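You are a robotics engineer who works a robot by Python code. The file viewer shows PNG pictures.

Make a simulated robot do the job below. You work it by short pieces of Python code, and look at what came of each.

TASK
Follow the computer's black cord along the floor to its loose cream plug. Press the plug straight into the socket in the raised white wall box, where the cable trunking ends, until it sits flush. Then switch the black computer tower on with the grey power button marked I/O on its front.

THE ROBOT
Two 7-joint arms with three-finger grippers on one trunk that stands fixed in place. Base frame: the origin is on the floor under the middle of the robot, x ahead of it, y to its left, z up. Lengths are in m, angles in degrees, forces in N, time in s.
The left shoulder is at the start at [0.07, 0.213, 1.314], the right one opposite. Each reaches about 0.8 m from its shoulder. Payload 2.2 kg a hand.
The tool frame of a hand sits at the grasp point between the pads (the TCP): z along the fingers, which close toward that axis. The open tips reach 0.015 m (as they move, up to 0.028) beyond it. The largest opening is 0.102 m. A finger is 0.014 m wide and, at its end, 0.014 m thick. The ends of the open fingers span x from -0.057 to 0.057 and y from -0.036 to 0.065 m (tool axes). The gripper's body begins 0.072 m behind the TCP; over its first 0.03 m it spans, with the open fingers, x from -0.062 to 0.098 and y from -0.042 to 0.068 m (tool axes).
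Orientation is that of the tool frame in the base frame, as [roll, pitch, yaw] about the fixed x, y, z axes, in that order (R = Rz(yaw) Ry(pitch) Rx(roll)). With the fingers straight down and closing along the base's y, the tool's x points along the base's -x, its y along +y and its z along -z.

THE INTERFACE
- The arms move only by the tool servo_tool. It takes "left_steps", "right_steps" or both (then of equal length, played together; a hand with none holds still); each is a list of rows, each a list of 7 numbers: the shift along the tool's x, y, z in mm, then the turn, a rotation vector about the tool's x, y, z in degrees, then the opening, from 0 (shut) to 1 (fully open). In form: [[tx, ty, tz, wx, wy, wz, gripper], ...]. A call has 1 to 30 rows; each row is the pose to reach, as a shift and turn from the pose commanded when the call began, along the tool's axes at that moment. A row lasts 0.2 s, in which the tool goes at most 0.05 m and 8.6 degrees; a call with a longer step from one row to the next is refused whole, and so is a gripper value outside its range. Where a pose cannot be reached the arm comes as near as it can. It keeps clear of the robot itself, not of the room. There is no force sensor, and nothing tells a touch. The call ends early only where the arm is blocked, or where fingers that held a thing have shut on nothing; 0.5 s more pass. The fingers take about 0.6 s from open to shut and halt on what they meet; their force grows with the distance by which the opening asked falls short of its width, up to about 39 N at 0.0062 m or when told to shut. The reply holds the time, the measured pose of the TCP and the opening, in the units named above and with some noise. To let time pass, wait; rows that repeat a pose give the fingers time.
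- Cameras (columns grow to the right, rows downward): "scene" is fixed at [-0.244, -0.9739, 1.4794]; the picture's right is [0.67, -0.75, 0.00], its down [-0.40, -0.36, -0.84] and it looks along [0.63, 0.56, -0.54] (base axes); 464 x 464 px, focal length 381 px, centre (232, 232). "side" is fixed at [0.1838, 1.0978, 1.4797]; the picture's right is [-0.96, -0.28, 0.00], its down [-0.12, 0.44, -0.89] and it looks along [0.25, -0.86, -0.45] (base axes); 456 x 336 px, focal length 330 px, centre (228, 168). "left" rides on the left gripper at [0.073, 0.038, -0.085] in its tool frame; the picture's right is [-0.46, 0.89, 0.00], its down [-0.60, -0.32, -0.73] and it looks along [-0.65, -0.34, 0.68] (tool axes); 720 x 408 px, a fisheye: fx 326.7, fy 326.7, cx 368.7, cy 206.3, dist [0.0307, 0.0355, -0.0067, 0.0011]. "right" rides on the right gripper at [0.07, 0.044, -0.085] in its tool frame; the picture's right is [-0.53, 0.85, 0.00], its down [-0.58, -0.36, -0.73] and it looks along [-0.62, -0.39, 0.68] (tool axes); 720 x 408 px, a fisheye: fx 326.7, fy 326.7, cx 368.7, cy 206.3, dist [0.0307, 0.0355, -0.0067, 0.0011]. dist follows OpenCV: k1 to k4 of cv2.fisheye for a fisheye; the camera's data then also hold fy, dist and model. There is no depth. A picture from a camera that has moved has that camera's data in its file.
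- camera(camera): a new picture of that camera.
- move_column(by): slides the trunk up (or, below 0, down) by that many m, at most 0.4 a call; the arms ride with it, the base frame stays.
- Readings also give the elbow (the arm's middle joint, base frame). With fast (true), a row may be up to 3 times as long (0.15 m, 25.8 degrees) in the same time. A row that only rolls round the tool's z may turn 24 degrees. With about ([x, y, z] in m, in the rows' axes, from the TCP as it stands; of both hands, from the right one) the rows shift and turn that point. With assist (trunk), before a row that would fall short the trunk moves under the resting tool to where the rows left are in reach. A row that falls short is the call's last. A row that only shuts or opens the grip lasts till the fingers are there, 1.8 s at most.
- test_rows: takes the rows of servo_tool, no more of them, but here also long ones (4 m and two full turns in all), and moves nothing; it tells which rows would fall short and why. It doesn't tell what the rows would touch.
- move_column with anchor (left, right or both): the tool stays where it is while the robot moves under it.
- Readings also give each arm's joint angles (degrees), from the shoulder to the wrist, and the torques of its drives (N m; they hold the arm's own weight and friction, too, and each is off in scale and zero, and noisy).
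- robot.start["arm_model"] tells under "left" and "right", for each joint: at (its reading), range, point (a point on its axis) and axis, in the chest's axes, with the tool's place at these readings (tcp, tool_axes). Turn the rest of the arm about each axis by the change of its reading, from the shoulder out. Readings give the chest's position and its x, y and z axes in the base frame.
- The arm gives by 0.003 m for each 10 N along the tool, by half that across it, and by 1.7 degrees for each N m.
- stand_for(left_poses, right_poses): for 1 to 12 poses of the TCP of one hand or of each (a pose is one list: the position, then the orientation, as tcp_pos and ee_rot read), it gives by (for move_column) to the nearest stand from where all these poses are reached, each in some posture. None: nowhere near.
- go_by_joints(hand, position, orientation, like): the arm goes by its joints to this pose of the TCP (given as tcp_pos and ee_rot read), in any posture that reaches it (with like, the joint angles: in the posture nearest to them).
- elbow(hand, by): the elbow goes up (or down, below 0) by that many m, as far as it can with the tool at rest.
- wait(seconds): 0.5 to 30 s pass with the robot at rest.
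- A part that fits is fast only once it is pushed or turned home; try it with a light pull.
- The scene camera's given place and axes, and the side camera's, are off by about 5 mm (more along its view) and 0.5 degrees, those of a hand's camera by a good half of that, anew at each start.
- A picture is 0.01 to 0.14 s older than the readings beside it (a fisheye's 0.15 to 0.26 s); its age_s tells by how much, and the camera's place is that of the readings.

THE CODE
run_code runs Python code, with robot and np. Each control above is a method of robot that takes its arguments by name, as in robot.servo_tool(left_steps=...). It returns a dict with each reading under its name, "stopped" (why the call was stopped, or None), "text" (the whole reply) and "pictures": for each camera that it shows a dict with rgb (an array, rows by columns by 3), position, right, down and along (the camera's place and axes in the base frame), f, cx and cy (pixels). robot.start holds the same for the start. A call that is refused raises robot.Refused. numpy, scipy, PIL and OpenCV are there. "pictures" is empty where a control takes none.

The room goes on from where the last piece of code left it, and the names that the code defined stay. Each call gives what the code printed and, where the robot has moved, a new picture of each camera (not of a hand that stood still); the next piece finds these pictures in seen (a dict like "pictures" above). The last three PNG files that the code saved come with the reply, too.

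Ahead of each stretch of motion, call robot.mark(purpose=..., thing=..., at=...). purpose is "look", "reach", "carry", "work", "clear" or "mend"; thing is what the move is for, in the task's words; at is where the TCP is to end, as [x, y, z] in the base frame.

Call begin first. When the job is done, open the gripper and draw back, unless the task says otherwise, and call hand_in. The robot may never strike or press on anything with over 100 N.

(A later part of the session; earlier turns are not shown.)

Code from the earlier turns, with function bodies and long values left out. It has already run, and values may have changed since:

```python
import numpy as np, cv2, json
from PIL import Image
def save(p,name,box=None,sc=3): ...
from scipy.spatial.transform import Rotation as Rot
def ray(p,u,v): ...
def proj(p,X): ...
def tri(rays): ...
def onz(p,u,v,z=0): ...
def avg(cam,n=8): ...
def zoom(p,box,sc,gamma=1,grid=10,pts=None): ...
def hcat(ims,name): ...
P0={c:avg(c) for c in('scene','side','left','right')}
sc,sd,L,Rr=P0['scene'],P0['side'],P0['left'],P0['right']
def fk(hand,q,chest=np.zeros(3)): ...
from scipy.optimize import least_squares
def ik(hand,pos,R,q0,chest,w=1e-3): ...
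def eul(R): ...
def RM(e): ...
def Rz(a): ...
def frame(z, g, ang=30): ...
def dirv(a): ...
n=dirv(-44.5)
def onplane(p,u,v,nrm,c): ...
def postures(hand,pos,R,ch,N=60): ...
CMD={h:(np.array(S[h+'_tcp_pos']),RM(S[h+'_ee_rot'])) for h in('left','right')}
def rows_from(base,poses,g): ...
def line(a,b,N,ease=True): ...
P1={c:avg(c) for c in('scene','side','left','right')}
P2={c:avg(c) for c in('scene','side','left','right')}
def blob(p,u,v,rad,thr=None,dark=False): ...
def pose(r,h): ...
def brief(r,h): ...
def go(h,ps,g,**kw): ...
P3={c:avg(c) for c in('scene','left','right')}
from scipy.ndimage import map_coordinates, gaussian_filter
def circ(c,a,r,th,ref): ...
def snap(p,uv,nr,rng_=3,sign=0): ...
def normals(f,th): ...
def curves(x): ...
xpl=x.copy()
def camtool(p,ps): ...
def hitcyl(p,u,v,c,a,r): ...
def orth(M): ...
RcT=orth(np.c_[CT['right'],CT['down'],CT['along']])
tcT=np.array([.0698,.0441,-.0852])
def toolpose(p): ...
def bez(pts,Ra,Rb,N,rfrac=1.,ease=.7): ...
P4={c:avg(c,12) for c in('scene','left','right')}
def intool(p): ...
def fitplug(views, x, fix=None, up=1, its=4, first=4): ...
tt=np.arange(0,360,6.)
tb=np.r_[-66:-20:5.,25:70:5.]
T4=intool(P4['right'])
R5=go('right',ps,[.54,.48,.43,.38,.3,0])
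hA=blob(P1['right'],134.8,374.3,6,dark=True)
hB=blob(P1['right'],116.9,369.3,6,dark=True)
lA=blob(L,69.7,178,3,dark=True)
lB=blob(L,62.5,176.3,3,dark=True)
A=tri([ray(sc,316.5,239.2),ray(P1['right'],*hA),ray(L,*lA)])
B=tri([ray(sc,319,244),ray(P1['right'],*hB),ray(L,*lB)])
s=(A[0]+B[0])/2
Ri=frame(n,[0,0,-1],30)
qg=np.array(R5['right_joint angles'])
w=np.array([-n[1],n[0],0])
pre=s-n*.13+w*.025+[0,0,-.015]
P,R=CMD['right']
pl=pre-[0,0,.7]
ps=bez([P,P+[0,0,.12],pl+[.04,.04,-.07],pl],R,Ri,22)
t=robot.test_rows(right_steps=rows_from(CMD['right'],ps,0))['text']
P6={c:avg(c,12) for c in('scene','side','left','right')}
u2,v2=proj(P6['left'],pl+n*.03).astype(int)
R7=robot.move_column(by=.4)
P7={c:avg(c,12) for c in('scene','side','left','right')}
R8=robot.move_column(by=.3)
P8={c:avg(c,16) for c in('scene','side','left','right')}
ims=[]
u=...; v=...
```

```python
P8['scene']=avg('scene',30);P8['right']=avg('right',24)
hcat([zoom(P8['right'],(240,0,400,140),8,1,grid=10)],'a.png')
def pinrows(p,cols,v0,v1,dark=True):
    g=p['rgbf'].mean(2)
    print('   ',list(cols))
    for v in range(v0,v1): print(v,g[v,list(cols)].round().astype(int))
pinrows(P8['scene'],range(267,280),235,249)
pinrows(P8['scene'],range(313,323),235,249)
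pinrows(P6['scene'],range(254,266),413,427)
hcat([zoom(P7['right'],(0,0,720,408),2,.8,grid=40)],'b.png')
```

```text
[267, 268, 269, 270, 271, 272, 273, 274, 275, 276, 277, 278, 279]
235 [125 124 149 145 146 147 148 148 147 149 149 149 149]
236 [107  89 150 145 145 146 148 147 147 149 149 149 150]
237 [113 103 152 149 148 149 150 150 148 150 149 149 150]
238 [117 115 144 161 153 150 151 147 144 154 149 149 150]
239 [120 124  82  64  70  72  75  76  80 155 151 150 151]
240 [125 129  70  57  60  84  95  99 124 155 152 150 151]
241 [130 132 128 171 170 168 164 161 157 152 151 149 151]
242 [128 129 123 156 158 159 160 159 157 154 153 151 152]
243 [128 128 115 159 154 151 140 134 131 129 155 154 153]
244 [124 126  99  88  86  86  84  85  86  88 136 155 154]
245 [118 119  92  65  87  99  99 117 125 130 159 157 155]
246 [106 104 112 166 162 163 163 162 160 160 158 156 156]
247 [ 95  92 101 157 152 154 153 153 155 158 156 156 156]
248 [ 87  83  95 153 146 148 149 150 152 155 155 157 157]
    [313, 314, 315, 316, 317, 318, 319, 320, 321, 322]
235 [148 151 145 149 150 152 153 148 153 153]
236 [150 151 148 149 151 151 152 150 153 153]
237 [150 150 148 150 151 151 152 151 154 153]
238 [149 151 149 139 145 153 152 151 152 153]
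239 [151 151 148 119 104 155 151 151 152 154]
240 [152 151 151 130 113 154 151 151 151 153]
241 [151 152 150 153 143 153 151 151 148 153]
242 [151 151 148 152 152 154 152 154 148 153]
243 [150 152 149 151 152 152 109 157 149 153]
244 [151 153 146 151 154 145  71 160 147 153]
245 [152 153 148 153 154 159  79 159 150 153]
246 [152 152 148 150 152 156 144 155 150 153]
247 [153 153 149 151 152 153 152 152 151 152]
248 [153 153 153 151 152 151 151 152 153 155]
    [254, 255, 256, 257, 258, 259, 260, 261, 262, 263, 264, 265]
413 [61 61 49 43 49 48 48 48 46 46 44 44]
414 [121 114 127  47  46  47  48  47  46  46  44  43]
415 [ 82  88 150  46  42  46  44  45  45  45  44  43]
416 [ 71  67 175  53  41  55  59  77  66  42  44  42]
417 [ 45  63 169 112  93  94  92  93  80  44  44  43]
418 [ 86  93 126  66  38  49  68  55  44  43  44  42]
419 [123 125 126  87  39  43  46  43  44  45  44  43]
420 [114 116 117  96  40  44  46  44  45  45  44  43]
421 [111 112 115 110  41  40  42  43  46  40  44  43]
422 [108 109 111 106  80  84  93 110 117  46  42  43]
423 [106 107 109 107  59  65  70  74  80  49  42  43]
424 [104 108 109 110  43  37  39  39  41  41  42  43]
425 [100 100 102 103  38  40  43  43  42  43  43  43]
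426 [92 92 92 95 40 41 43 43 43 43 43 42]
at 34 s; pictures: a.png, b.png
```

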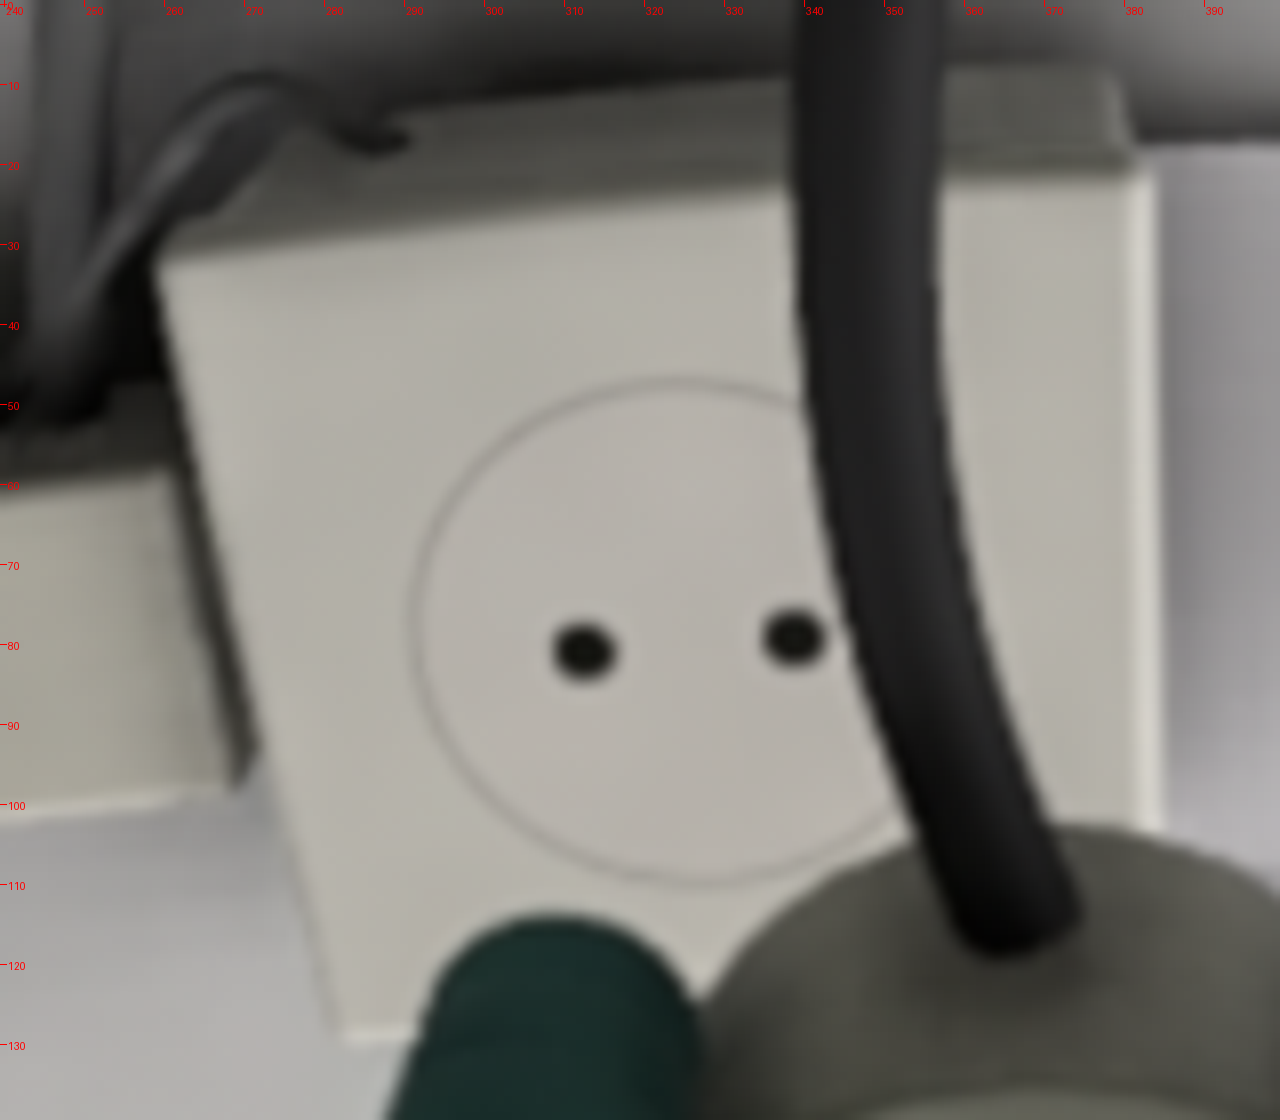

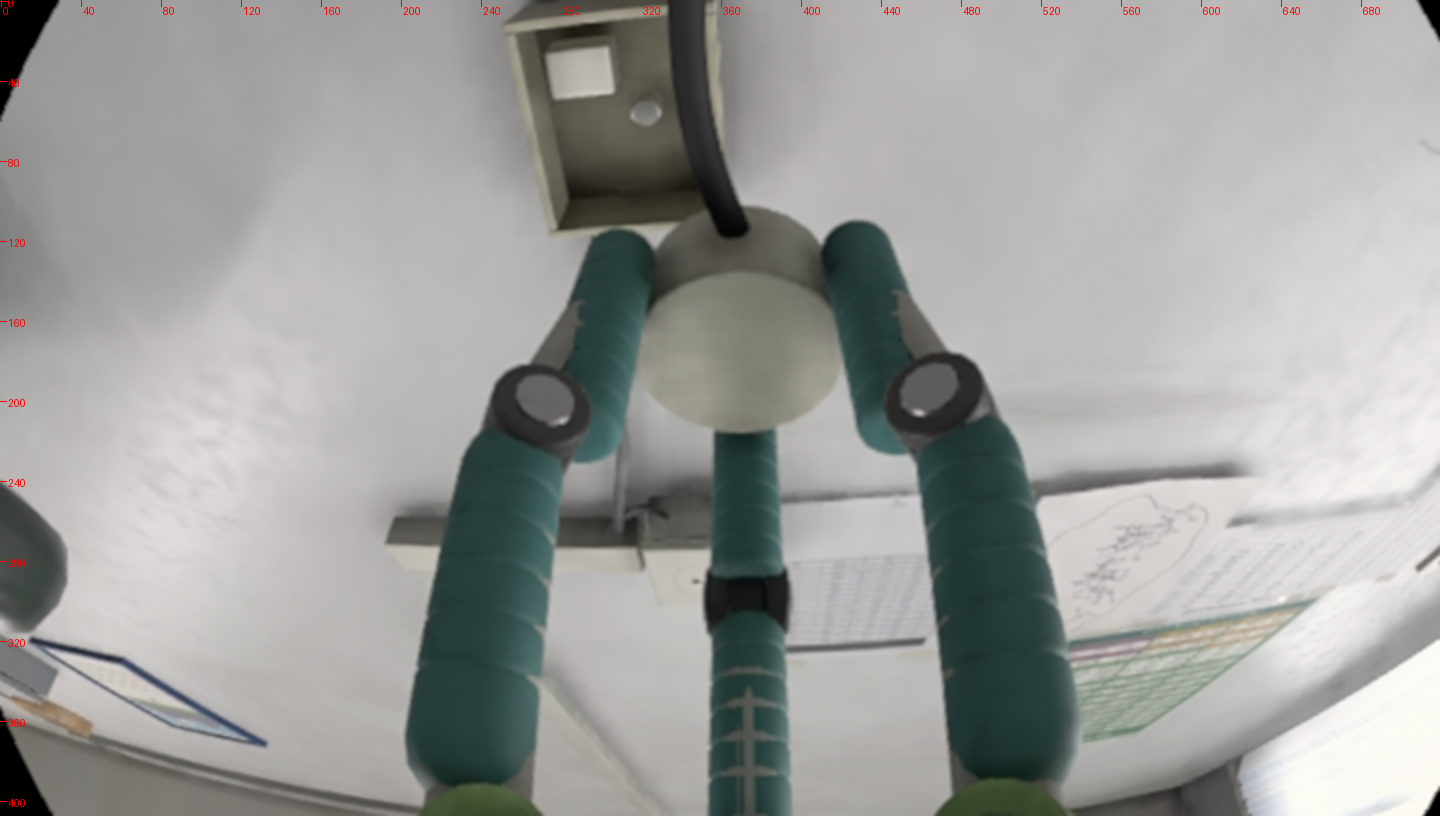

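```python
V={'r0':(P0['right'],'right'),'r1':(P1['right'],'right'),'r2':(P2['right'],'right'),'r3':(P3['right'],'right'),'r4':(P4['right'],'right'),'r6':(P6['right'],'right'),'r7':(P7['right'],'right'),'r8':(P8['right'],'right'),
   'l0':(P0['left'],'left'),'l1':(P1['left'],'left'),'l2':(P2['left'],'left'),'l8':(P8['left'],'left'),'sc':(P0['scene'],'scene'),'sd':(P2['side'],'side')}
res_=.002
aa=np.arange(-.35,.85,res_);zz=np.arange(1.6,.85,-res_)
G=n*.798+aa[None,:,None]*w+zz[:,None,None]*np.array([0,0,1.])
def rect(p):
    uv=proj(p,G).astype(np.float32);im=cv2.remap(p['rgbf'].astype(np.float32),uv[...,0],uv[...,1],cv2.INTER_CUBIC,borderValue=0);return im,uv
RC={k:rect(V[k][0]) for k in('r0','r7','r8','l0','l8','sc','sd')}
ims=[np.clip(RC[k][0],0,255).astype(np.uint8) for k in RC]+[np.zeros_like(RC['r0'][0],np.uint8)]*2
Image.fromarray(np.vstack([np.hstack(ims[i*3:i*3+3]) for i in range(3)])).save('a.png')
```

```text
at 34 s; pictures: a.png
```

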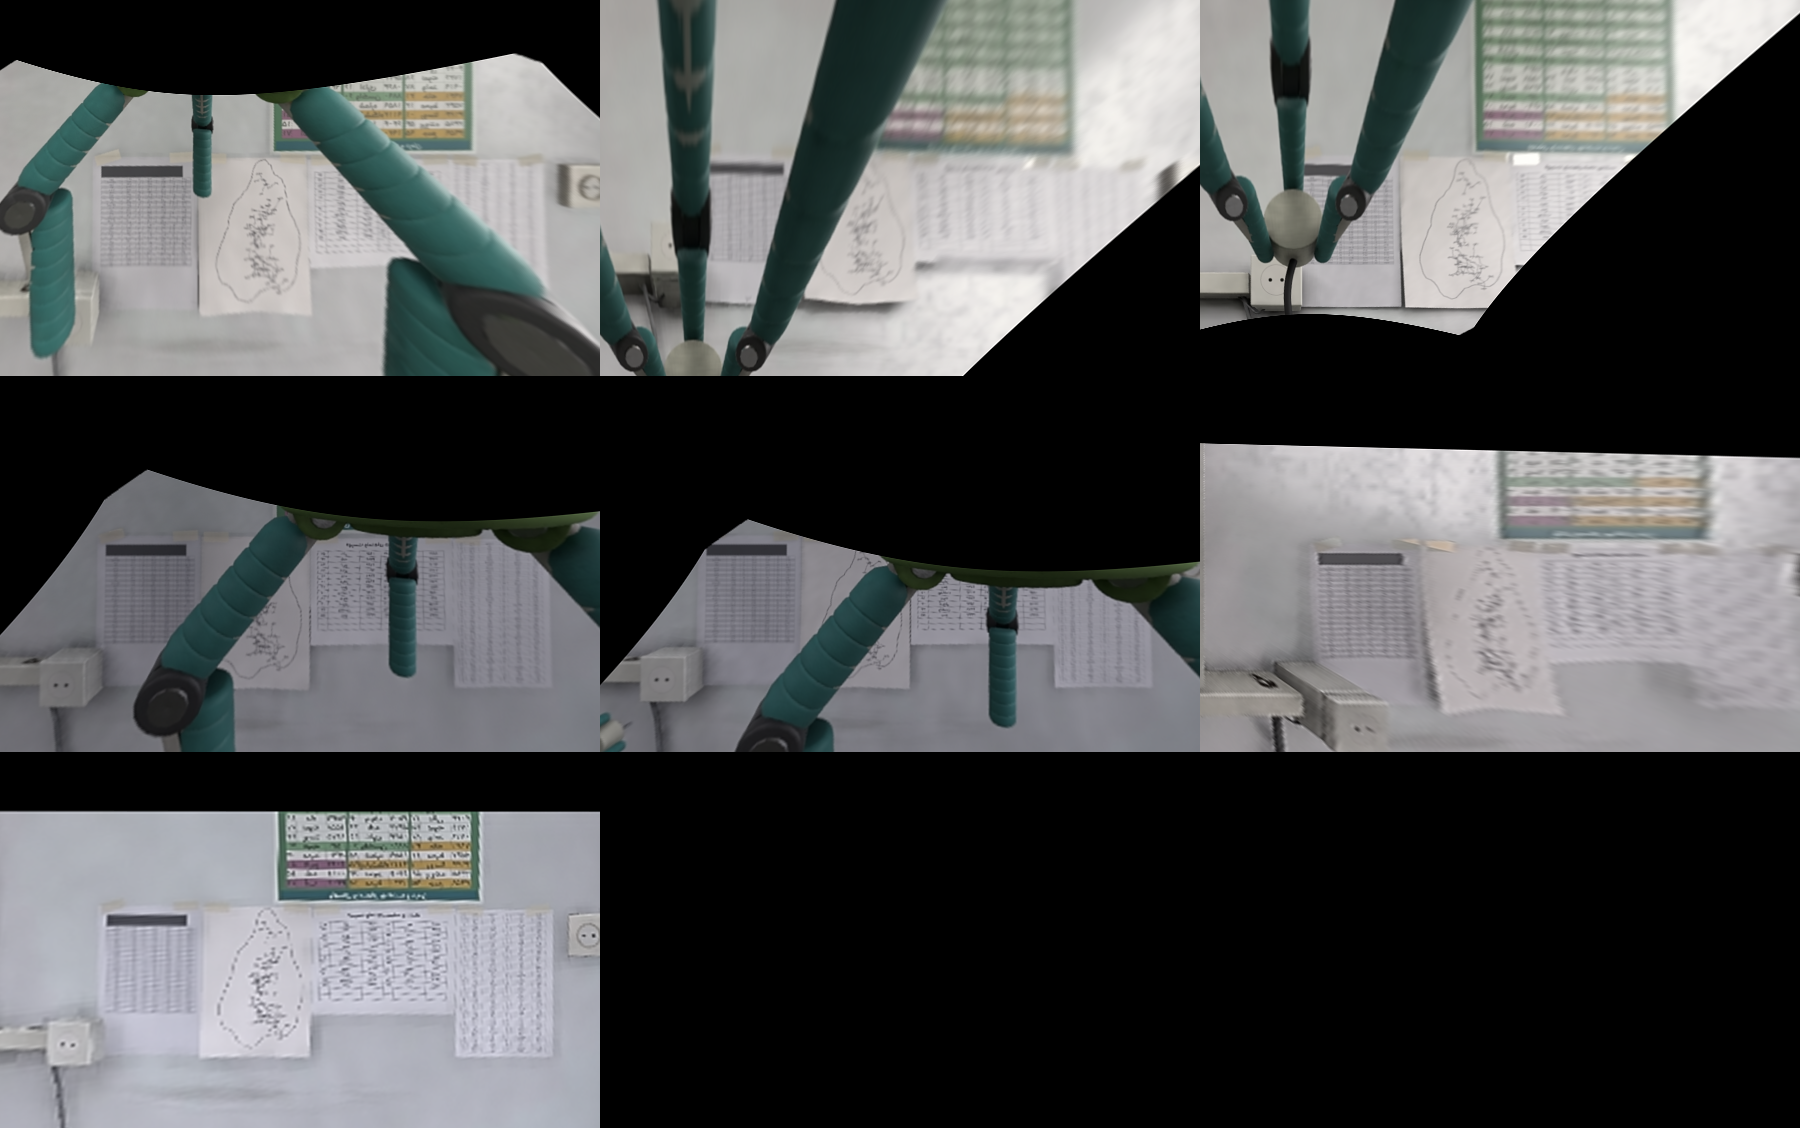

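```python
def gray(k):
    g=RC[k][0].mean(2);return (gaussian_filter(g,1.5)-gaussian_filter(g,8)).astype(np.float32)
def bad(k):
    im=RC[k][0];m=((im[...,1]-im[...,0]>15)&(im[...,2]-im[...,0]>12)&(im.mean(2)<115)&(np.abs(im[...,1]-im[...,2])<8))|(im.sum(2)<3)
    return cv2.morphologyEx(m.astype(np.uint8),cv2.MORPH_OPEN,np.ones((9,9),np.uint8))
GG={k:gray(k) for k in RC};BD={k:bad(k) for k in RC}
feats=[('r0',104,171,1),('r0',180,172,1),('r0',108,264,1),('r0',186,264,1),('r0',264,205,0),('r0',264,240,0),('r0',268,275,0),('r0',262,170,0),
 ('sd',290,135,1),('sd',346,125,1),('sd',410,120,1),('sd',470,137,1),('sd',440,100,1),('sd',380,140,1),('l0',330,185,1),('l0',330,245,1),('l0',365,180,1),('l0',437,245,1),('l0',437,185,1),('l0',455,268,1),('l0',548,308,1)]
TR=[]
for k0,x,y,flat in feats:
    h=14;T=GG[k0][y-h:y+h+1,x-h:x+h+1];tr={k0:RC[k0][1][y,x].astype(float)}
    for k in RC:
        if k==k0: continue
        ox=(14 if k=='sc' else 0)+(0 if flat or k!='sc' else 8);m=14 if k=='sc' else 9
        Wn=GG[k][y-h-m:y+h+m+1,x+ox-h-m:x+ox+h+m+1];C=cv2.matchTemplate(Wn,T,cv2.TM_CCOEFF_NORMED)
        j,i=np.unravel_index(C.argmax(),C.shape)
        if C.max()<.72 or not(0<i<2*m and 0<j<2*m): continue
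        dx=.5*(C[j,i-1]-C[j,i+1])/(C[j,i-1]-2*C[j,i]+C[j,i+1]);dy=.5*(C[j-1,i]-C[j+1,i])/(C[j-1,i]-2*C[j,i]+C[j+1,i])
        X=x+ox+i-m+dx;Y=y+j-m+dy
        if BD[k][int(Y)-h:int(Y)+h,int(X)-h:int(X)+h].mean()>.02 and y>150: continue
        tr[k]=proj(V[k][0],n*.798+(aa[0]+X*res_)*w+[0,0,zz[0]-Y*res_])
    if len(tr)>1: TR.append((flat,tr));print(k0,x,y,list(tr))
# holes: A is toward +w
HO=[('r1',1,hA,.15),('r1',-1,hB,.15),('r8',1,np.array(blob(P8['right'],338.6,79,5,dark=True)),.15),('r8',-1,blob(P8['right'],312.5,81,6,dark=True),.15),
    ('r7',-1,blob(P7['right'],347.5,290.5,3,dark=True),.25),('l0',1,lA,.25),('l0',-1,lB,.25),('sc',1,np.array([316.6,239.35]),.25),('sc',-1,np.array([318.95,244.2]),.25),
    ('sd',1,np.array([275.9,94.9]),.3),('sd',-1,np.array([279,94.1]),.3)]
g=P8['right']['rgbf'].mean(2)[73:86,333:344];m=np.clip(150-g,0,None);Y,X=np.mgrid[73:86,333:344];HO[2]=('r8',1,np.array([(m*X).sum(),(m*Y).sum()])/m.sum(),.15)
print(HO)
T8=intool(P8['right'])
tt8=np.r_[-40:41:5.,95:160:5.,200:266:5.];tb8=np.r_[-44:-20:4.,-8:-7,8:44:4.]
x8,e,obs8=fitplug([(T8,tt8,np.r_[-44:-24:4.,24:45:4.])],[0,0,.007,0,0,.02,.0243],fix=[5],up=-1,first=4);print(x8,e)
hcat([zoom(T8,(300,85,440,230),7,.8,grid=20,pts=np.r_[obs8[0][0],obs8[1][0]])],'a.png')
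```

```text
r0 104 171 ['r0', 'l0', 'sc', 'sd']
r0 180 172 ['r0', 'r7', 'l0', 'l8', 'sc', 'sd']
r0 108 264 ['r0', 'l0', 'l8']
r0 186 264 ['r0', 'r8']
r0 264 205 ['r0', 'r8', 'sd']
r0 264 240 ['r0', 'r7', 'r8', 'sd']
r0 268 275 ['r0', 'r7', 'r8', 'l0', 'sd']
r0 262 170 ['r0', 'r8', 'sc', 'sd']
sd 290 135 ['sd', 'r0', 'r8']
sd 346 125 ['sd', 'r7', 'r8', 'sc']
sd 410 120 ['sd', 'r0', 'r7', 'r8', 'sc']
sd 470 137 ['sd', 'r0', 'r7']
sd 440 100 ['sd', 'r0', 'r7', 'r8']
sd 380 140 ['sd', 'r7', 'r8']
l0 330 185 ['l0', 'sc']
l0 330 245 ['l0', 'r0', 'r7', 'l8']
l0 437 245 ['l0', 'l8']
l0 455 268 ['l0', 'l8', 'sd']
l0 548 308 ['l0', 'l8', 'sd']
[('r1', 1, array([134.8092, 374.353 ]), 0.15), ('r1', -1, array([116.9773, 369.4445]), 0.15), ('r8', 1, array([338.8052,  79.2979]), 0.15), ('r8', -1, array([312.5394,  81.0046]), 0.15), ('r7', -1, array([348.2412, 290.57  ]), 0.25), ('l0', 1, array([ 69.8007, 178.169 ]), 0.25), ('l0', -1, array([ 62.6211, 176.4399]), 0.25), ('sc', 1, array([316.6 , 239.35]), 0.25), ('sc', -1, array([318.95, 244.2 ]), 0.25), ('sd', 1, array([275.9,  94.9]), 0.3), ('sd', -1, array([279. ,  94.1]), 0.3)]
[-0.0006  0.0003  0.0061 -0.0049  0.006   0.02    0.0234] 0.451921552548148
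at 34 s; pictures: a.png
```

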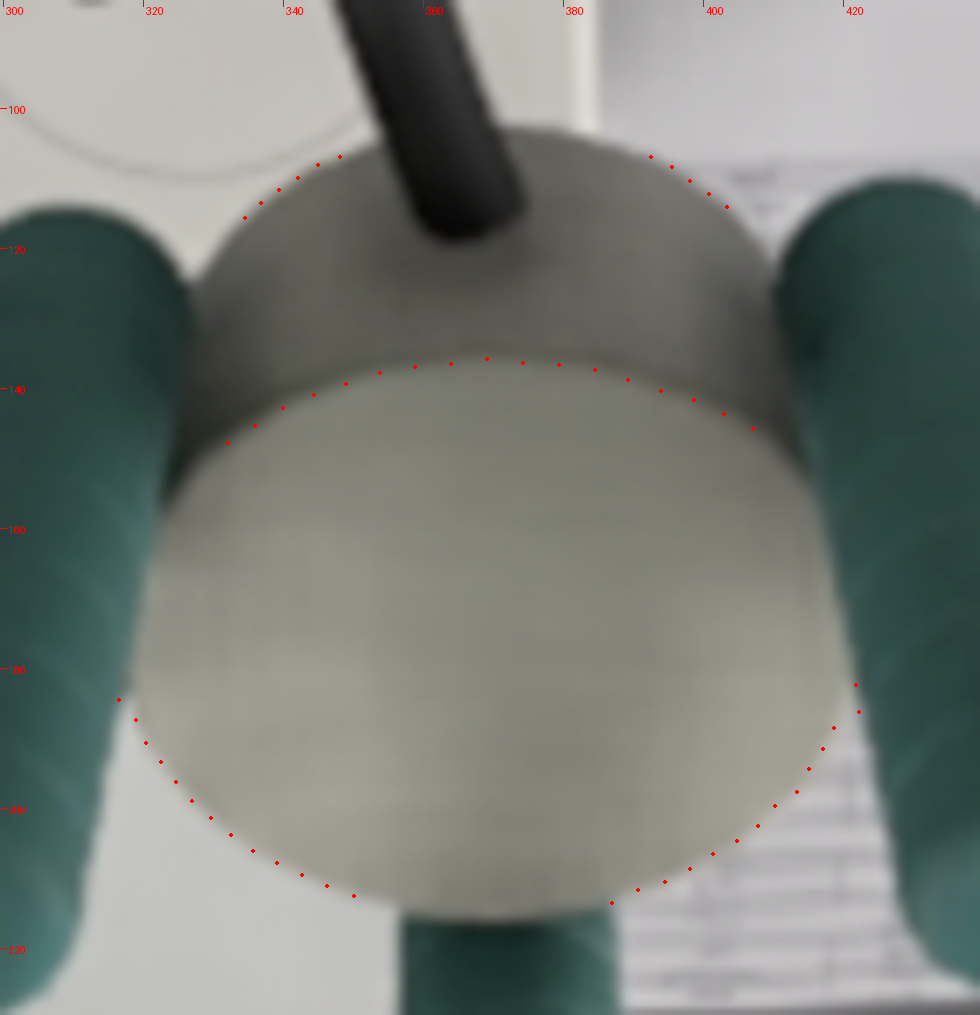

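```python
CAMS=['right','left','scene','side']
PINS=[('r8',1,1.,(275.45,239.3),.35,.15),('r8',-1,1.,(276.75,244.05),.35,.15),('r8',1,.2,(270,239.52),2,.15),('r8',-1,.15,(270.3,244.55),2,.15),
      ('r6',1,1.,(262.3,416.8),.4,.2),('r6',-1,1.,(262.5,422.25),.4,.2)]
RIM=[('r8',0,np.r_[obs8[0][0][:17],obs8[0][0][19:-2]]),('r8',1,obs8[1][0])]
_,_,o3=fitplug([(P3['right'],tt,tb)],xpl,fix=[5]);_,_,o4=fitplug([(T4,tt,tb)],[0,0,.008,0,0,.02,.0228],fix=[5],up=-1,first=6)
FLOOR=[('r3',0,o3[0][0][::2]),('r3',1,o3[1][0][::2]),('r4',0,o4[0][0][::2]),('r4',1,o4[1][0][::2])]
FLC=[('r2',(378.3,55.7)),('l2',(194.3,109.7)),('sc',(252.8,410.2)),('sd',(245.1,257.7)),('l0',(279.4,9.6))]
CIRC=[]
def ringpts(p,sv,r0=.024,skip=()):
    g=gaussian_filter(p['rgbf'].mean(2),.7);out=[]
    for th in np.arange(0,360,12.):
        rs=np.linspace(r0-.002,r0+.002,41);uv=np.array([proj(p,circ(sv,n,r,th,np.array([0,0,1.])))[0] for r in rs])
        if uv.min()<2 or uv[:,1].max()>405: continue
        v=map_coordinates(g,uv.T[::-1],order=3,prefilter=False);i=v.argmin()
        if 4<i<36 and abs(v[0]-v[-1])<5 and v.min()>110 and min(v[0],v[-1])-v[i]>5: out.append(uv[i])
    return np.array(out)
for k,a_,b_ in(('r1',hA,hB),('r8',HO[2][2],HO[3][2])):
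    p=V[k][0];sv=(onplane(p,*a_,n,.7465)+onplane(p,*b_,n,.7465))/2;CIRC.append((k,ringpts(p,sv)));print(k,len(CIRC[-1][1]))
def BA():
    names={};x0=[];sg=[]
    def add(nm,v,s_):
        v=np.atleast_1d(np.array(v,float));names[nm]=slice(len(x0),len(x0)+len(v));x0.extend(v);sg.extend(np.broadcast_to(s_,len(v)))
    for c in CAMS:
        hnd=c in('left','right');add(c,np.zeros(6),[.002,.002,.003]+[.004]*3 if hnd else [.005,.005,.01]+[.009]*3)
    for k in V:
        if V[k][1] in('left','right'): add(k,np.zeros(6),[.0006]*3+[.0012]*3)
    add('s',s,.02);add('yaw',-44.5,2);add('d',.798,.02);add('hs',.0095,.0002);add('ring',.024,.003)
    add('plug',[0,0,.008,0,0,.0198,.0235,.018,120],[.0003,.0003,.003,.012,.012,.0004,.002,.002,4])
    add('fl',[.502,-.443,.042,0,0],[.01,.01,.002,.03,.03])
    for i,(flat,tr) in enumerate(TR): 
        k=list(tr)[0];add(i,onplane(V[k][0],*tr[k],n,.798),.05)
    x0=np.array(x0);sg=np.array(sg)
    def unpack(y):
        x=x0+y*sg;D={k:x[v] for k,v in names.items()};C={};TP={}
        for k,(p,c) in V.items():
            Rc=orth(np.c_[p['right'],p['down'],p['along']]);pos=p['position']
            if k in D: pos=pos+D[k][:3];Rc=Rot.from_rotvec(D[k][3:]).as_matrix()@Rc
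            if c=='right': Rt=Rc@RcT.T;TP[k]=(pos-Rt@tcT,Rt)
            pos=pos+Rc@D[c][:3];Rc=Rc@Rot.from_rotvec(D[c][3:]).as_matrix()
            q={a:b for a,b in p.items() if a not in('rgb','rgbf')};q['position']=pos;q['right'],q['down'],q['along']=Rc.T;C[k]=q
        return D,C,TP
    def plugw(D,T):
        pl=D['plug'];c=T[0]+T[1]@pl[:3];a=T[1]@np.array([pl[3],pl[4],1.]);a/=np.linalg.norm(a);e=T[1]@dirv(pl[8]);e-=a*(e@a);return c,a,e
    def cres(p,pts,c,a,r):
        ref=p['position']-c;e1=ref-a*(ref@a);e1/=np.linalg.norm(e1);e2=np.cross(a,e1)
        th=np.arange(0,360,2.);uv=proj(p,circ(c,a,r,th,ref));i=((pts[:,None]-uv[None])**2).sum(2).argmin(1)
        t=uv[(i+1)%180]-uv[i-1];t/=np.linalg.norm(t,axis=1)[:,None];d=pts-uv[i];return d[:,0]*t[:,1]-d[:,1]*t[:,0]
    def F(y,parts=False):
        D,C,TP=unpack(y);nn=dirv(D['yaw'][0]);ww=np.array([-nn[1],nn[0],0]);o={'prior':[y],'wall':[],'holes':[],'pins':[],'rim':[],'ring':[],'floor':[]}
        for i,(flat,tr) in enumerate(TR):
            for k in tr:o['wall'].append((proj(C[k],D[i])-tr[k])/.35)
            o['wall'].append([(D[i]@nn-D['d'][0])/(.001 if flat else .01)])
        for k,sgn,uv,e in HO:o['holes'].append((proj(C[k],D['s']+sgn*D['hs']*ww)-uv)/e)
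        pl=D['plug']
        for k,sgn,fr,uv,eu,ev in PINS:
            c,a,e=plugw(D,TP[k]);o['pins'].append((proj(C['sc'],c+a*(pl[6]+fr*pl[7])+sgn*D['hs']*e)-uv)/[eu,ev])
        for k,fr,pts in RIM:
            c,a,e=plugw(D,TP[k]);o['rim'].append(cres(C[k],pts,c+a*pl[6]*fr,a,pl[5])/1.)
        for k,pts in CIRC:o['ring'].append(cres(C[k],pts,D['s'],nn,D['ring'][0])/.3)
        a=np.r_[D['fl'][3:],1];a/=np.linalg.norm(a)
        for k,fr,pts in FLOOR:o['floor'].append(cres(C[k],pts,D['fl'][:3]-a*pl[6]*fr,a,pl[5])/1.2)
        for k,uv in FLC:o['floor'].append((proj(C[k],D['fl'][:3])-uv)/.4)
        if parts: return {k:np.concatenate(v) for k,v in o.items()}
        return np.concatenate([np.concatenate(v) for v in o.values()])
    r=least_squares(F,np.zeros(len(x0)),loss='soft_l1',f_scale=2,max_nfev=25,diff_step=None)
    D,C,TP=unpack(r.x);cov=np.linalg.inv(r.jac.T@r.jac);sdv=np.sqrt(np.diag(cov))*sg
    pr=F(r.x,True)
    print({k:round(float(np.sqrt(np.mean(v**2))),2) for k,v in pr.items()});print('holes',pr['holes'].round(1),'pins',pr['pins'].round(1))
    for k in CAMS+['s','yaw','d','hs','ring','plug','fl']:print(k,D[k],sdv[names[k]])
    def rel(y,k):
        D,C,TP=unpack(y);nn=dirv(D['yaw'][0]);ww=np.array([-nn[1],nn[0],0]);c,a,e=plugw(D,TP[k]);tip=c+a*(D['plug'][6]+D['plug'][7])-D['s']
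        return np.array([tip@nn*1e3,tip@ww*1e3,tip[2]*1e3,np.degrees(a@ww),np.degrees(a[2]),np.degrees(e[2])])
    k=[k for k in V if V[k][1]=='right'][-1];r0=rel(r.x,k);J=np.array([(rel(r.x+1e-3*np.eye(len(x0))[i],k)-r0)/1e-3 for i in range(len(x0))]).T
    print(k,'tip-socket n,w,z mm; axis w,z deg; roll',r0,np.sqrt(np.diag(J@cov@J.T)))
    return D,C,TP,plugw(D,TP[k])
print(Ri@dirv(120),w)
import time;t0=time.time();D,C,TP,PW=BA();print(time.time()-t0)
```

```text
r1 6
r8 1
[ 0.7009  0.7133 -0.    ] [0.7009 0.7133 0.    ]
{'prior': 0.42, 'wall': 0.97, 'holes': 0.4, 'pins': 0.54, 'rim': 0.37, 'ring': 0.16, 'floor': 0.32}
holes [ 0.  -0.  -0.1  0.4  0.1 -0.4  0.2  0.3 -0.9 -0.3 -0.1 -0.4  0.2 -0.3  0.3  0.2 -0.4  0.   0.4 -0.1 -0.5  1.1] pins [ 0.1  0.   0.4  0.6 -0.2 -0.   0.1 -1.2 -1.  -0.2  0.5  0.5]
right [-0.0006 -0.0033  0.003  -0.0036  0.0021  0.0003] [0.0004 0.0007 0.0007 0.0016 0.0013 0.0012]
left [-0.0012 -0.0018 -0.0022 -0.0043 -0.0053  0.0039] [0.0014 0.0013 0.0013 0.0017 0.0021 0.0017]
scene [ 0.0018 -0.005  -0.0065  0.0035  0.009   0.0022] [0.002  0.0013 0.0015 0.0012 0.0019 0.0013]
side [ 0.0003  0.0016 -0.0064 -0.0056  0.0046 -0.0001] [0.0043 0.0041 0.0033 0.0023 0.0024 0.0019]
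s [ 0.402  -0.6622  1.0183] [0.0005 0.0007 0.0006]
yaw [-45.0685] [0.1065]
d [0.7961] [0.0009]
hs [0.0095] [0.0001]
ring [0.0247] [0.0001]
plug [  0.       0.0002   0.0094   0.0008  -0.0049   0.0198   0.0231   0.0172 121.511 ] [0.0003 0.0003 0.0008 0.0067 0.0077 0.0001 0.0003 0.001  1.2883]
fl [ 0.5019 -0.4414  0.0406 -0.0298  0.0083] [0.0006 0.0006 0.0008 0.0086 0.0094]
r8 tip-socket n,w,z mm; axis w,z deg; roll [-86.1902  30.3928 -16.8583   0.3216  -0.0372   1.5739] [0.6541 0.3667 0.4278 0.4523 0.3919 1.2873]
12.39166522026062
at 34 s; pictures: none, as the robot has not moved
```

```python
def target(D,TP,k,gap,roll=None):
    nn=dirv(D['yaw'][0]);ww=np.array([-nn[1],nn[0],0]);pl=D['plug']
    a=np.array([pl[3],pl[4],1.]);a/=np.linalg.norm(a);e=dirv(roll or pl[8]);e-=a*(e@a);e/=np.linalg.norm(e)
    Rt=np.c_[nn,ww,np.cross(nn,ww)]@np.c_[a,e,np.cross(a,e)].T
    tip=pl[:3]+a*(pl[6]+pl[7]);return (D['s']-nn*gap-Rt@tip,Rt)
CMD['right']=TP['r8'];tg=target(D,TP,'r8',.027,122)
print(tg[0],eul(tg[1]))
robot.mark(purpose='carry',thing='cream plug to the socket in the white wall box',at=[float(v) for v in tg[0]])
P,R=CMD['right']
R9=go('right',bez([P,tg[0]-n*.025,tg[0]],R,tg[1],7,.8),0)
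P9={c:avg(c,24) for c in('scene','left','right')}
hcat([zoom(P9['right'],(270,0,470,150),6,1,grid=10)],'a.png')
hcat([zoom(P9['scene'],(280,220,340,270),16,1,grid=5)],'b.png')
pinrows(P9['scene'],range(294,310),235,249)
```

```text
[ 0.3477 -0.608   1.0185] [ -90.2108   57.9998 -134.9846]
stopped: None t 35.6
  right_tcp_pos [0.3463, -0.6071, 1.0192]
  right_ee_rot [-91.0, 58.0, -135.6]
  right_width 0.0362
  right_joint angles [3.9, 105.4, -66.5, 121.3, -33.7, -85.2, 118.6]
  right_joint torques [4.91, 13.03, 4.21, -1.05, -0.77, -1.58, 0.09]
  right_elbow [0.0773, -0.5118, 1.2666]
  right joints allow a turn about the tool's z of [60.0, -340.0]
  chest position [0.0009, -0.0009, 1.215]
  err mm [-1.4304  0.9464  0.733 ] deg [0.2974 0.2941 0.0539]
    [294, 295, 296, 297, 298, 299, 300, 301, 302, 303, 304, 305, 306, 307, 308, 309]
235 [111 119 108  95 155 149 150 152 153 155 154 155 157 154 152 144]
236 [112 114 112 109 159 149 150 153 154 156 155 154 156 155 153 148]
237 [112 113 118 114 142 149 153 154 159 159 158 154 155 156 153 150]
238 [113 113 118 117 129 127 134 137 134 128 151 156 154 154 155 151]
239 [114 115 119 118 118  73  82  88  89  95 114 156 151 154 155 151]
240 [124 123 124 122 125 100 102 110 117 122 142 155 151 153 153 153]
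241 [127 127 127 127 124 148 151 150 154 153 153 153 151 152 154 154]
242 [125 126 126 126 122 136 151 152 155 152 153 156 155 152 153 152]
243 [123 123 123 124 122 113 116 118 115 112 107 103 125 152 151 150]
244 [119 120 119 119 117  78  77  81  85  88  95 111 128 153 150 151]
245 [113 113 112 112 109 125 129 132 135 136 146 149 152 152 150 151]
246 [ 99  99  98  98  93 150 159 155 153 152 153 152 151 152 152 151]
247 [ 92  92  91  87  84 163 155 154 152 152 154 152 152 153 152 151]
248 [ 83  85  84  79  76 165 154 153 152 153 154 153 153 153 153 152]
at 36 s; pictures: scene, right, side, a.png, b.png
```

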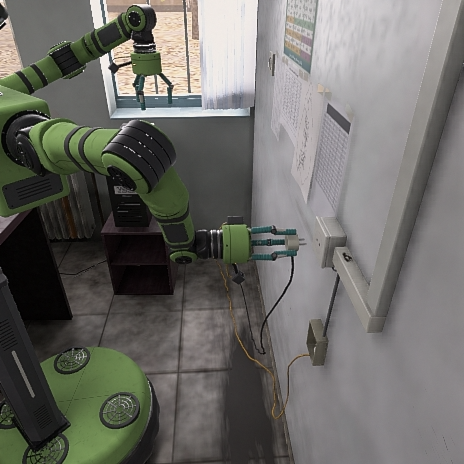

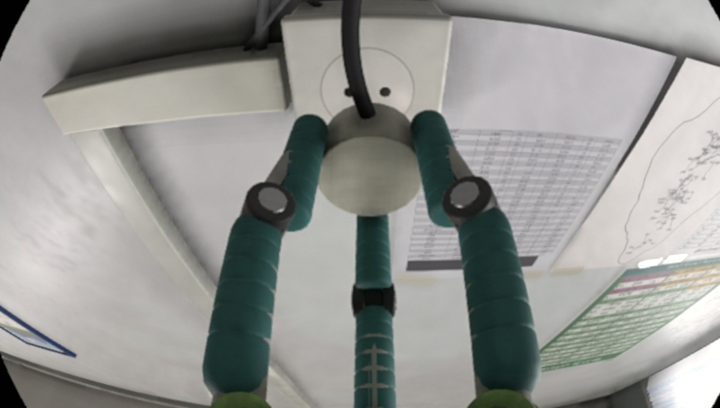

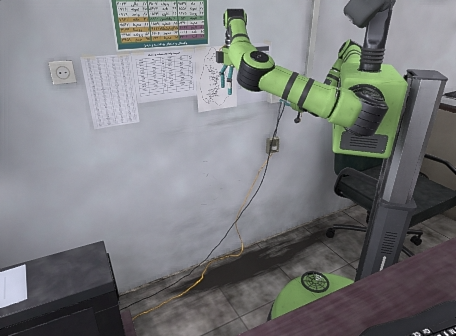

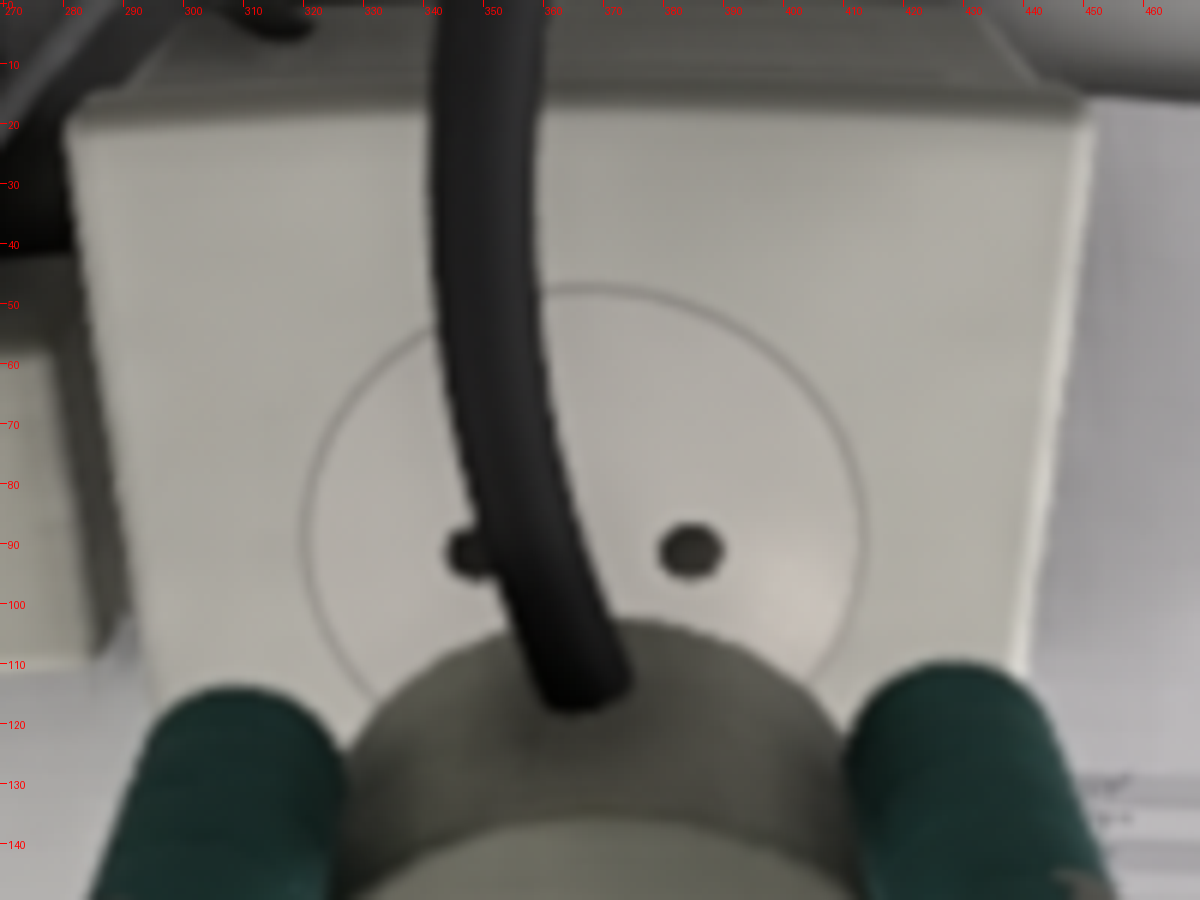

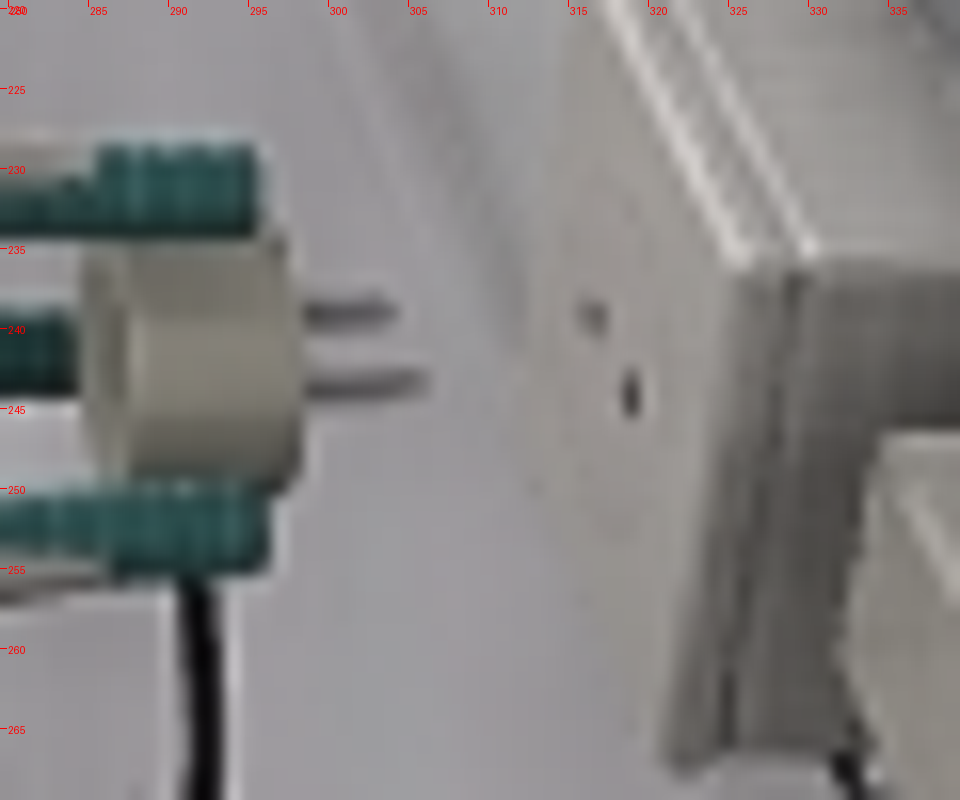

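```python
V['r9']=(P9['right'],'right')
hA9=blob(P9['right'],384.6,91.3,8,dark=True);print(hA9)
HO+= [('r9',1,hA9,.15),('r9',-1,np.array([349.2,91.6]),.3)]
PINS+=[('r9',1,1.,(304.15,239.05),.35,.15),('r9',-1,1.,(306.0,243.62),.35,.15),('r9',1,.45,(300,239.23),2,.15),('r9',-1,.2,(300,243.9),2,.15)]
def ringpts(p,sv,r0=.0247):
    g=gaussian_filter(p['rgbf'].mean(2),.5);out=[]
    for th in np.arange(0,360,12.):
        rs=np.linspace(r0-.003,r0+.003,61);uv=np.array([proj(p,circ(sv,n,r,th,np.array([0,0,1.])))[0] for r in rs])
        if uv.min()<2 or uv[:,1].max()>405: continue
        v=map_coordinates(g,uv.T[::-1],order=3,prefilter=False);v0=v.min();v=v-np.linspace(v[0],v[-1],61);i=v.argmin()
        if 8<i<52 and v0>120 and -v[i]>4 and v.max()<3: out.append(uv[i])
    return np.array(out)
CIRC=[]
for k,a_,b_ in(('r1',hA,hB),('r8',HO[2][2],HO[3][2]),('r9',hA9,(349.2,91.6))):
    p=V[k][0];sv=(onplane(p,*a_,n,.748)+onplane(p,*b_,n,.748))/2;CIRC.append((k,ringpts(p,sv)));print(k,len(CIRC[-1][1]))
T9=intool(P9['right'])
x9,e,obs9=fitplug([(T9,tt8,np.r_[-44:-24:4.,24:45:4.])],x8,fix=[5],up=-1,first=2);print(x9,e)
RIM+=[('r9',1,obs9[1][0])]
D,C,TP,PW=BA()
```

```text
[384.5339  91.4147]
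r1 25
r8 17
r9 17
[-0.0006  0.0003  0.006  -0.0034  0.004   0.02    0.0234] 0.3910961100816986
{'prior': 0.44, 'wall': 0.97, 'holes': 0.47, 'pins': 0.48, 'rim': 0.35, 'ring': 0.29, 'floor': 0.32}
holes [-0.  -0.5  0.4  0.2 -0.  -0.3  0.6  0.5 -1.2 -0.3 -0.1 -0.4  0.3 -0.3  0.3  0.2 -0.4 -0.   0.4 -0.1 -0.5  1.1  0.6  0.3 -0.2  0.7] pins [-0.   0.3  0.2  0.2 -0.2  0.3  0.1 -1.5 -1.  -0.2  0.5  0.3  0.  -0.2  0.4  0.5 -0.  -0.4 -0.   0.1]
right [-0.0006 -0.0035  0.0032 -0.0037  0.0018  0.0007] [0.0004 0.0006 0.0006 0.0015 0.0013 0.0011]
left [-0.0016 -0.0018 -0.0019 -0.0043 -0.0052  0.0045] [0.0014 0.0012 0.0012 0.0017 0.0021 0.0017]
scene [ 0.0021 -0.004  -0.0065  0.0041  0.0089  0.0024] [0.002  0.0012 0.0014 0.0011 0.0018 0.0013]
side [ 0.0004  0.0011 -0.0056 -0.0059  0.0046  0.0003] [0.0043 0.0041 0.0032 0.0023 0.0024 0.0018]
s [ 0.402  -0.6626  1.0178] [0.0005 0.0006 0.0005]
yaw [-45.0516] [0.103]
d [0.7964] [0.0008]
hs [0.0094] [0.0001]
ring [0.0248] [0.0001]
plug [  0.0001   0.0002   0.0097   0.0002  -0.0041   0.0198   0.0231   0.017  120.887 ] [0.0003 0.0003 0.0007 0.0064 0.0075 0.0001 0.0003 0.0008 0.9073]
fl [ 0.502  -0.4414  0.0404 -0.0299  0.0081] [0.0006 0.0006 0.0008 0.0086 0.0094]
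r9 tip-socket n,w,z mm; axis w,z deg; roll [-28.0839   0.9051   1.6629   0.1223  -0.0611  -0.9589] [0.5602 0.2518 0.375  0.4361 0.3768 0.9069]
at 36 s; pictures: none, as the robot has not moved
```

```python
n=dirv(-45.05);w=np.array([-n[1],n[0],0]);Z=np.array([0,0,1.])
P,R=CMD['right']
dR=Rot.from_rotvec(n*np.radians(.6)).as_matrix();print(dR@w)
Pn=P+n*.0245-w*.0009-Z*.0015
robot.mark(purpose='work',thing='press the cream plug into the socket',at=[float(v) for v in D['s']-n*.0328])
R10=go('right',bez([P,Pn-n*.014,Pn],R,dR@R,5,.6),0)
P10={c:avg(c,24) for c in('scene','left','right')}
hcat([zoom(P10['right'],(270,0,470,150),6,1,grid=10)],'a.png')
hcat([zoom(P10['scene'],(280,220,340,270),16,1,grid=5)],'b.png')
pinrows(P10['scene'],range(305,321),235,249)
V['r10']=(P10['right'],'right')
p=P10['right'];p9=P9['right'];sv=(onplane(p9,*hA9,n,.7525)+onplane(p9,349.2,91.6,n,.7525))/2
rp=ringpts(p,sv);print(len(rp))
```

```text
[0.7077 0.7065 0.0105]
stopped: None t 37.8
  right_tcp_pos [0.3641, -0.6266, 1.0172]
  right_ee_rot [-90.3, 58.6, -134.9]
  right_width 0.0362
  right_joint angles [4.8, 103.6, -64.6, 115.9, -33.4, -80.5, 118.9]
  right_joint torques [5.17, 13.13, 4.58, -1.62, -0.72, -1.59, 0.0]
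  right_elbow [0.0791, -0.5131, 1.261]
  right joints allow a turn about the tool's z of [50.0, -340.0]
  chest position [0.0009, -0.0009, 1.215]
  err mm [-0.3024 -0.5786  0.233 ] deg [0.0335 0.0333 0.1608]
    [305, 306, 307, 308, 309, 310, 311, 312, 313, 314, 315, 316, 317, 318, 319, 320]
235 [ 36  36  77  87 148 136 128 133 137 138 133 144 143 144 148 136]
236 [114 107  94  87 136 138 129 133 142 141 134 142 142 143 147 135]
237 [100 101  91  88 111 136 130 126 138 136 139 141 142 143 146 144]
238 [102 103 101  98 109 140 134 130 141 142 141 132 134 142 143 143]
239 [106 107 106 106 120  99  94  99  99  98 112 110  95 144 142 142]
240 [109 108 111 113 125  68  60  66  70  76  96 117 101 141 139 140]
241 [122 123 122 122 122 111 107 112 120 122 135 138 128 138 138 140]
242 [125 125 122 123 122 116 128 132 123 120 129 134 134 136 132 141]
243 [124 124 121 121 120 106 124 130 125 122 127 131 131 135  96 140]
244 [120 121 118 118 118  91  84  85  88  91  97 104 111 126  63 142]
245 [118 118 116 116 116  85  71  78  80  78  76  72  89 136  67 138]
246 [106 106 104 103 102 100 118 119 116 117 128 139 129 134 123 134]
247 [ 93  93  91  90  87 108 135 127 122 116 114 132 123 125 131 132]
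248 [ 85  85  83  81  77 129 138 131 117 117 109 129 124 123 129 132]
0
at 38 s; pictures: scene, right, side, a.png, b.png
```

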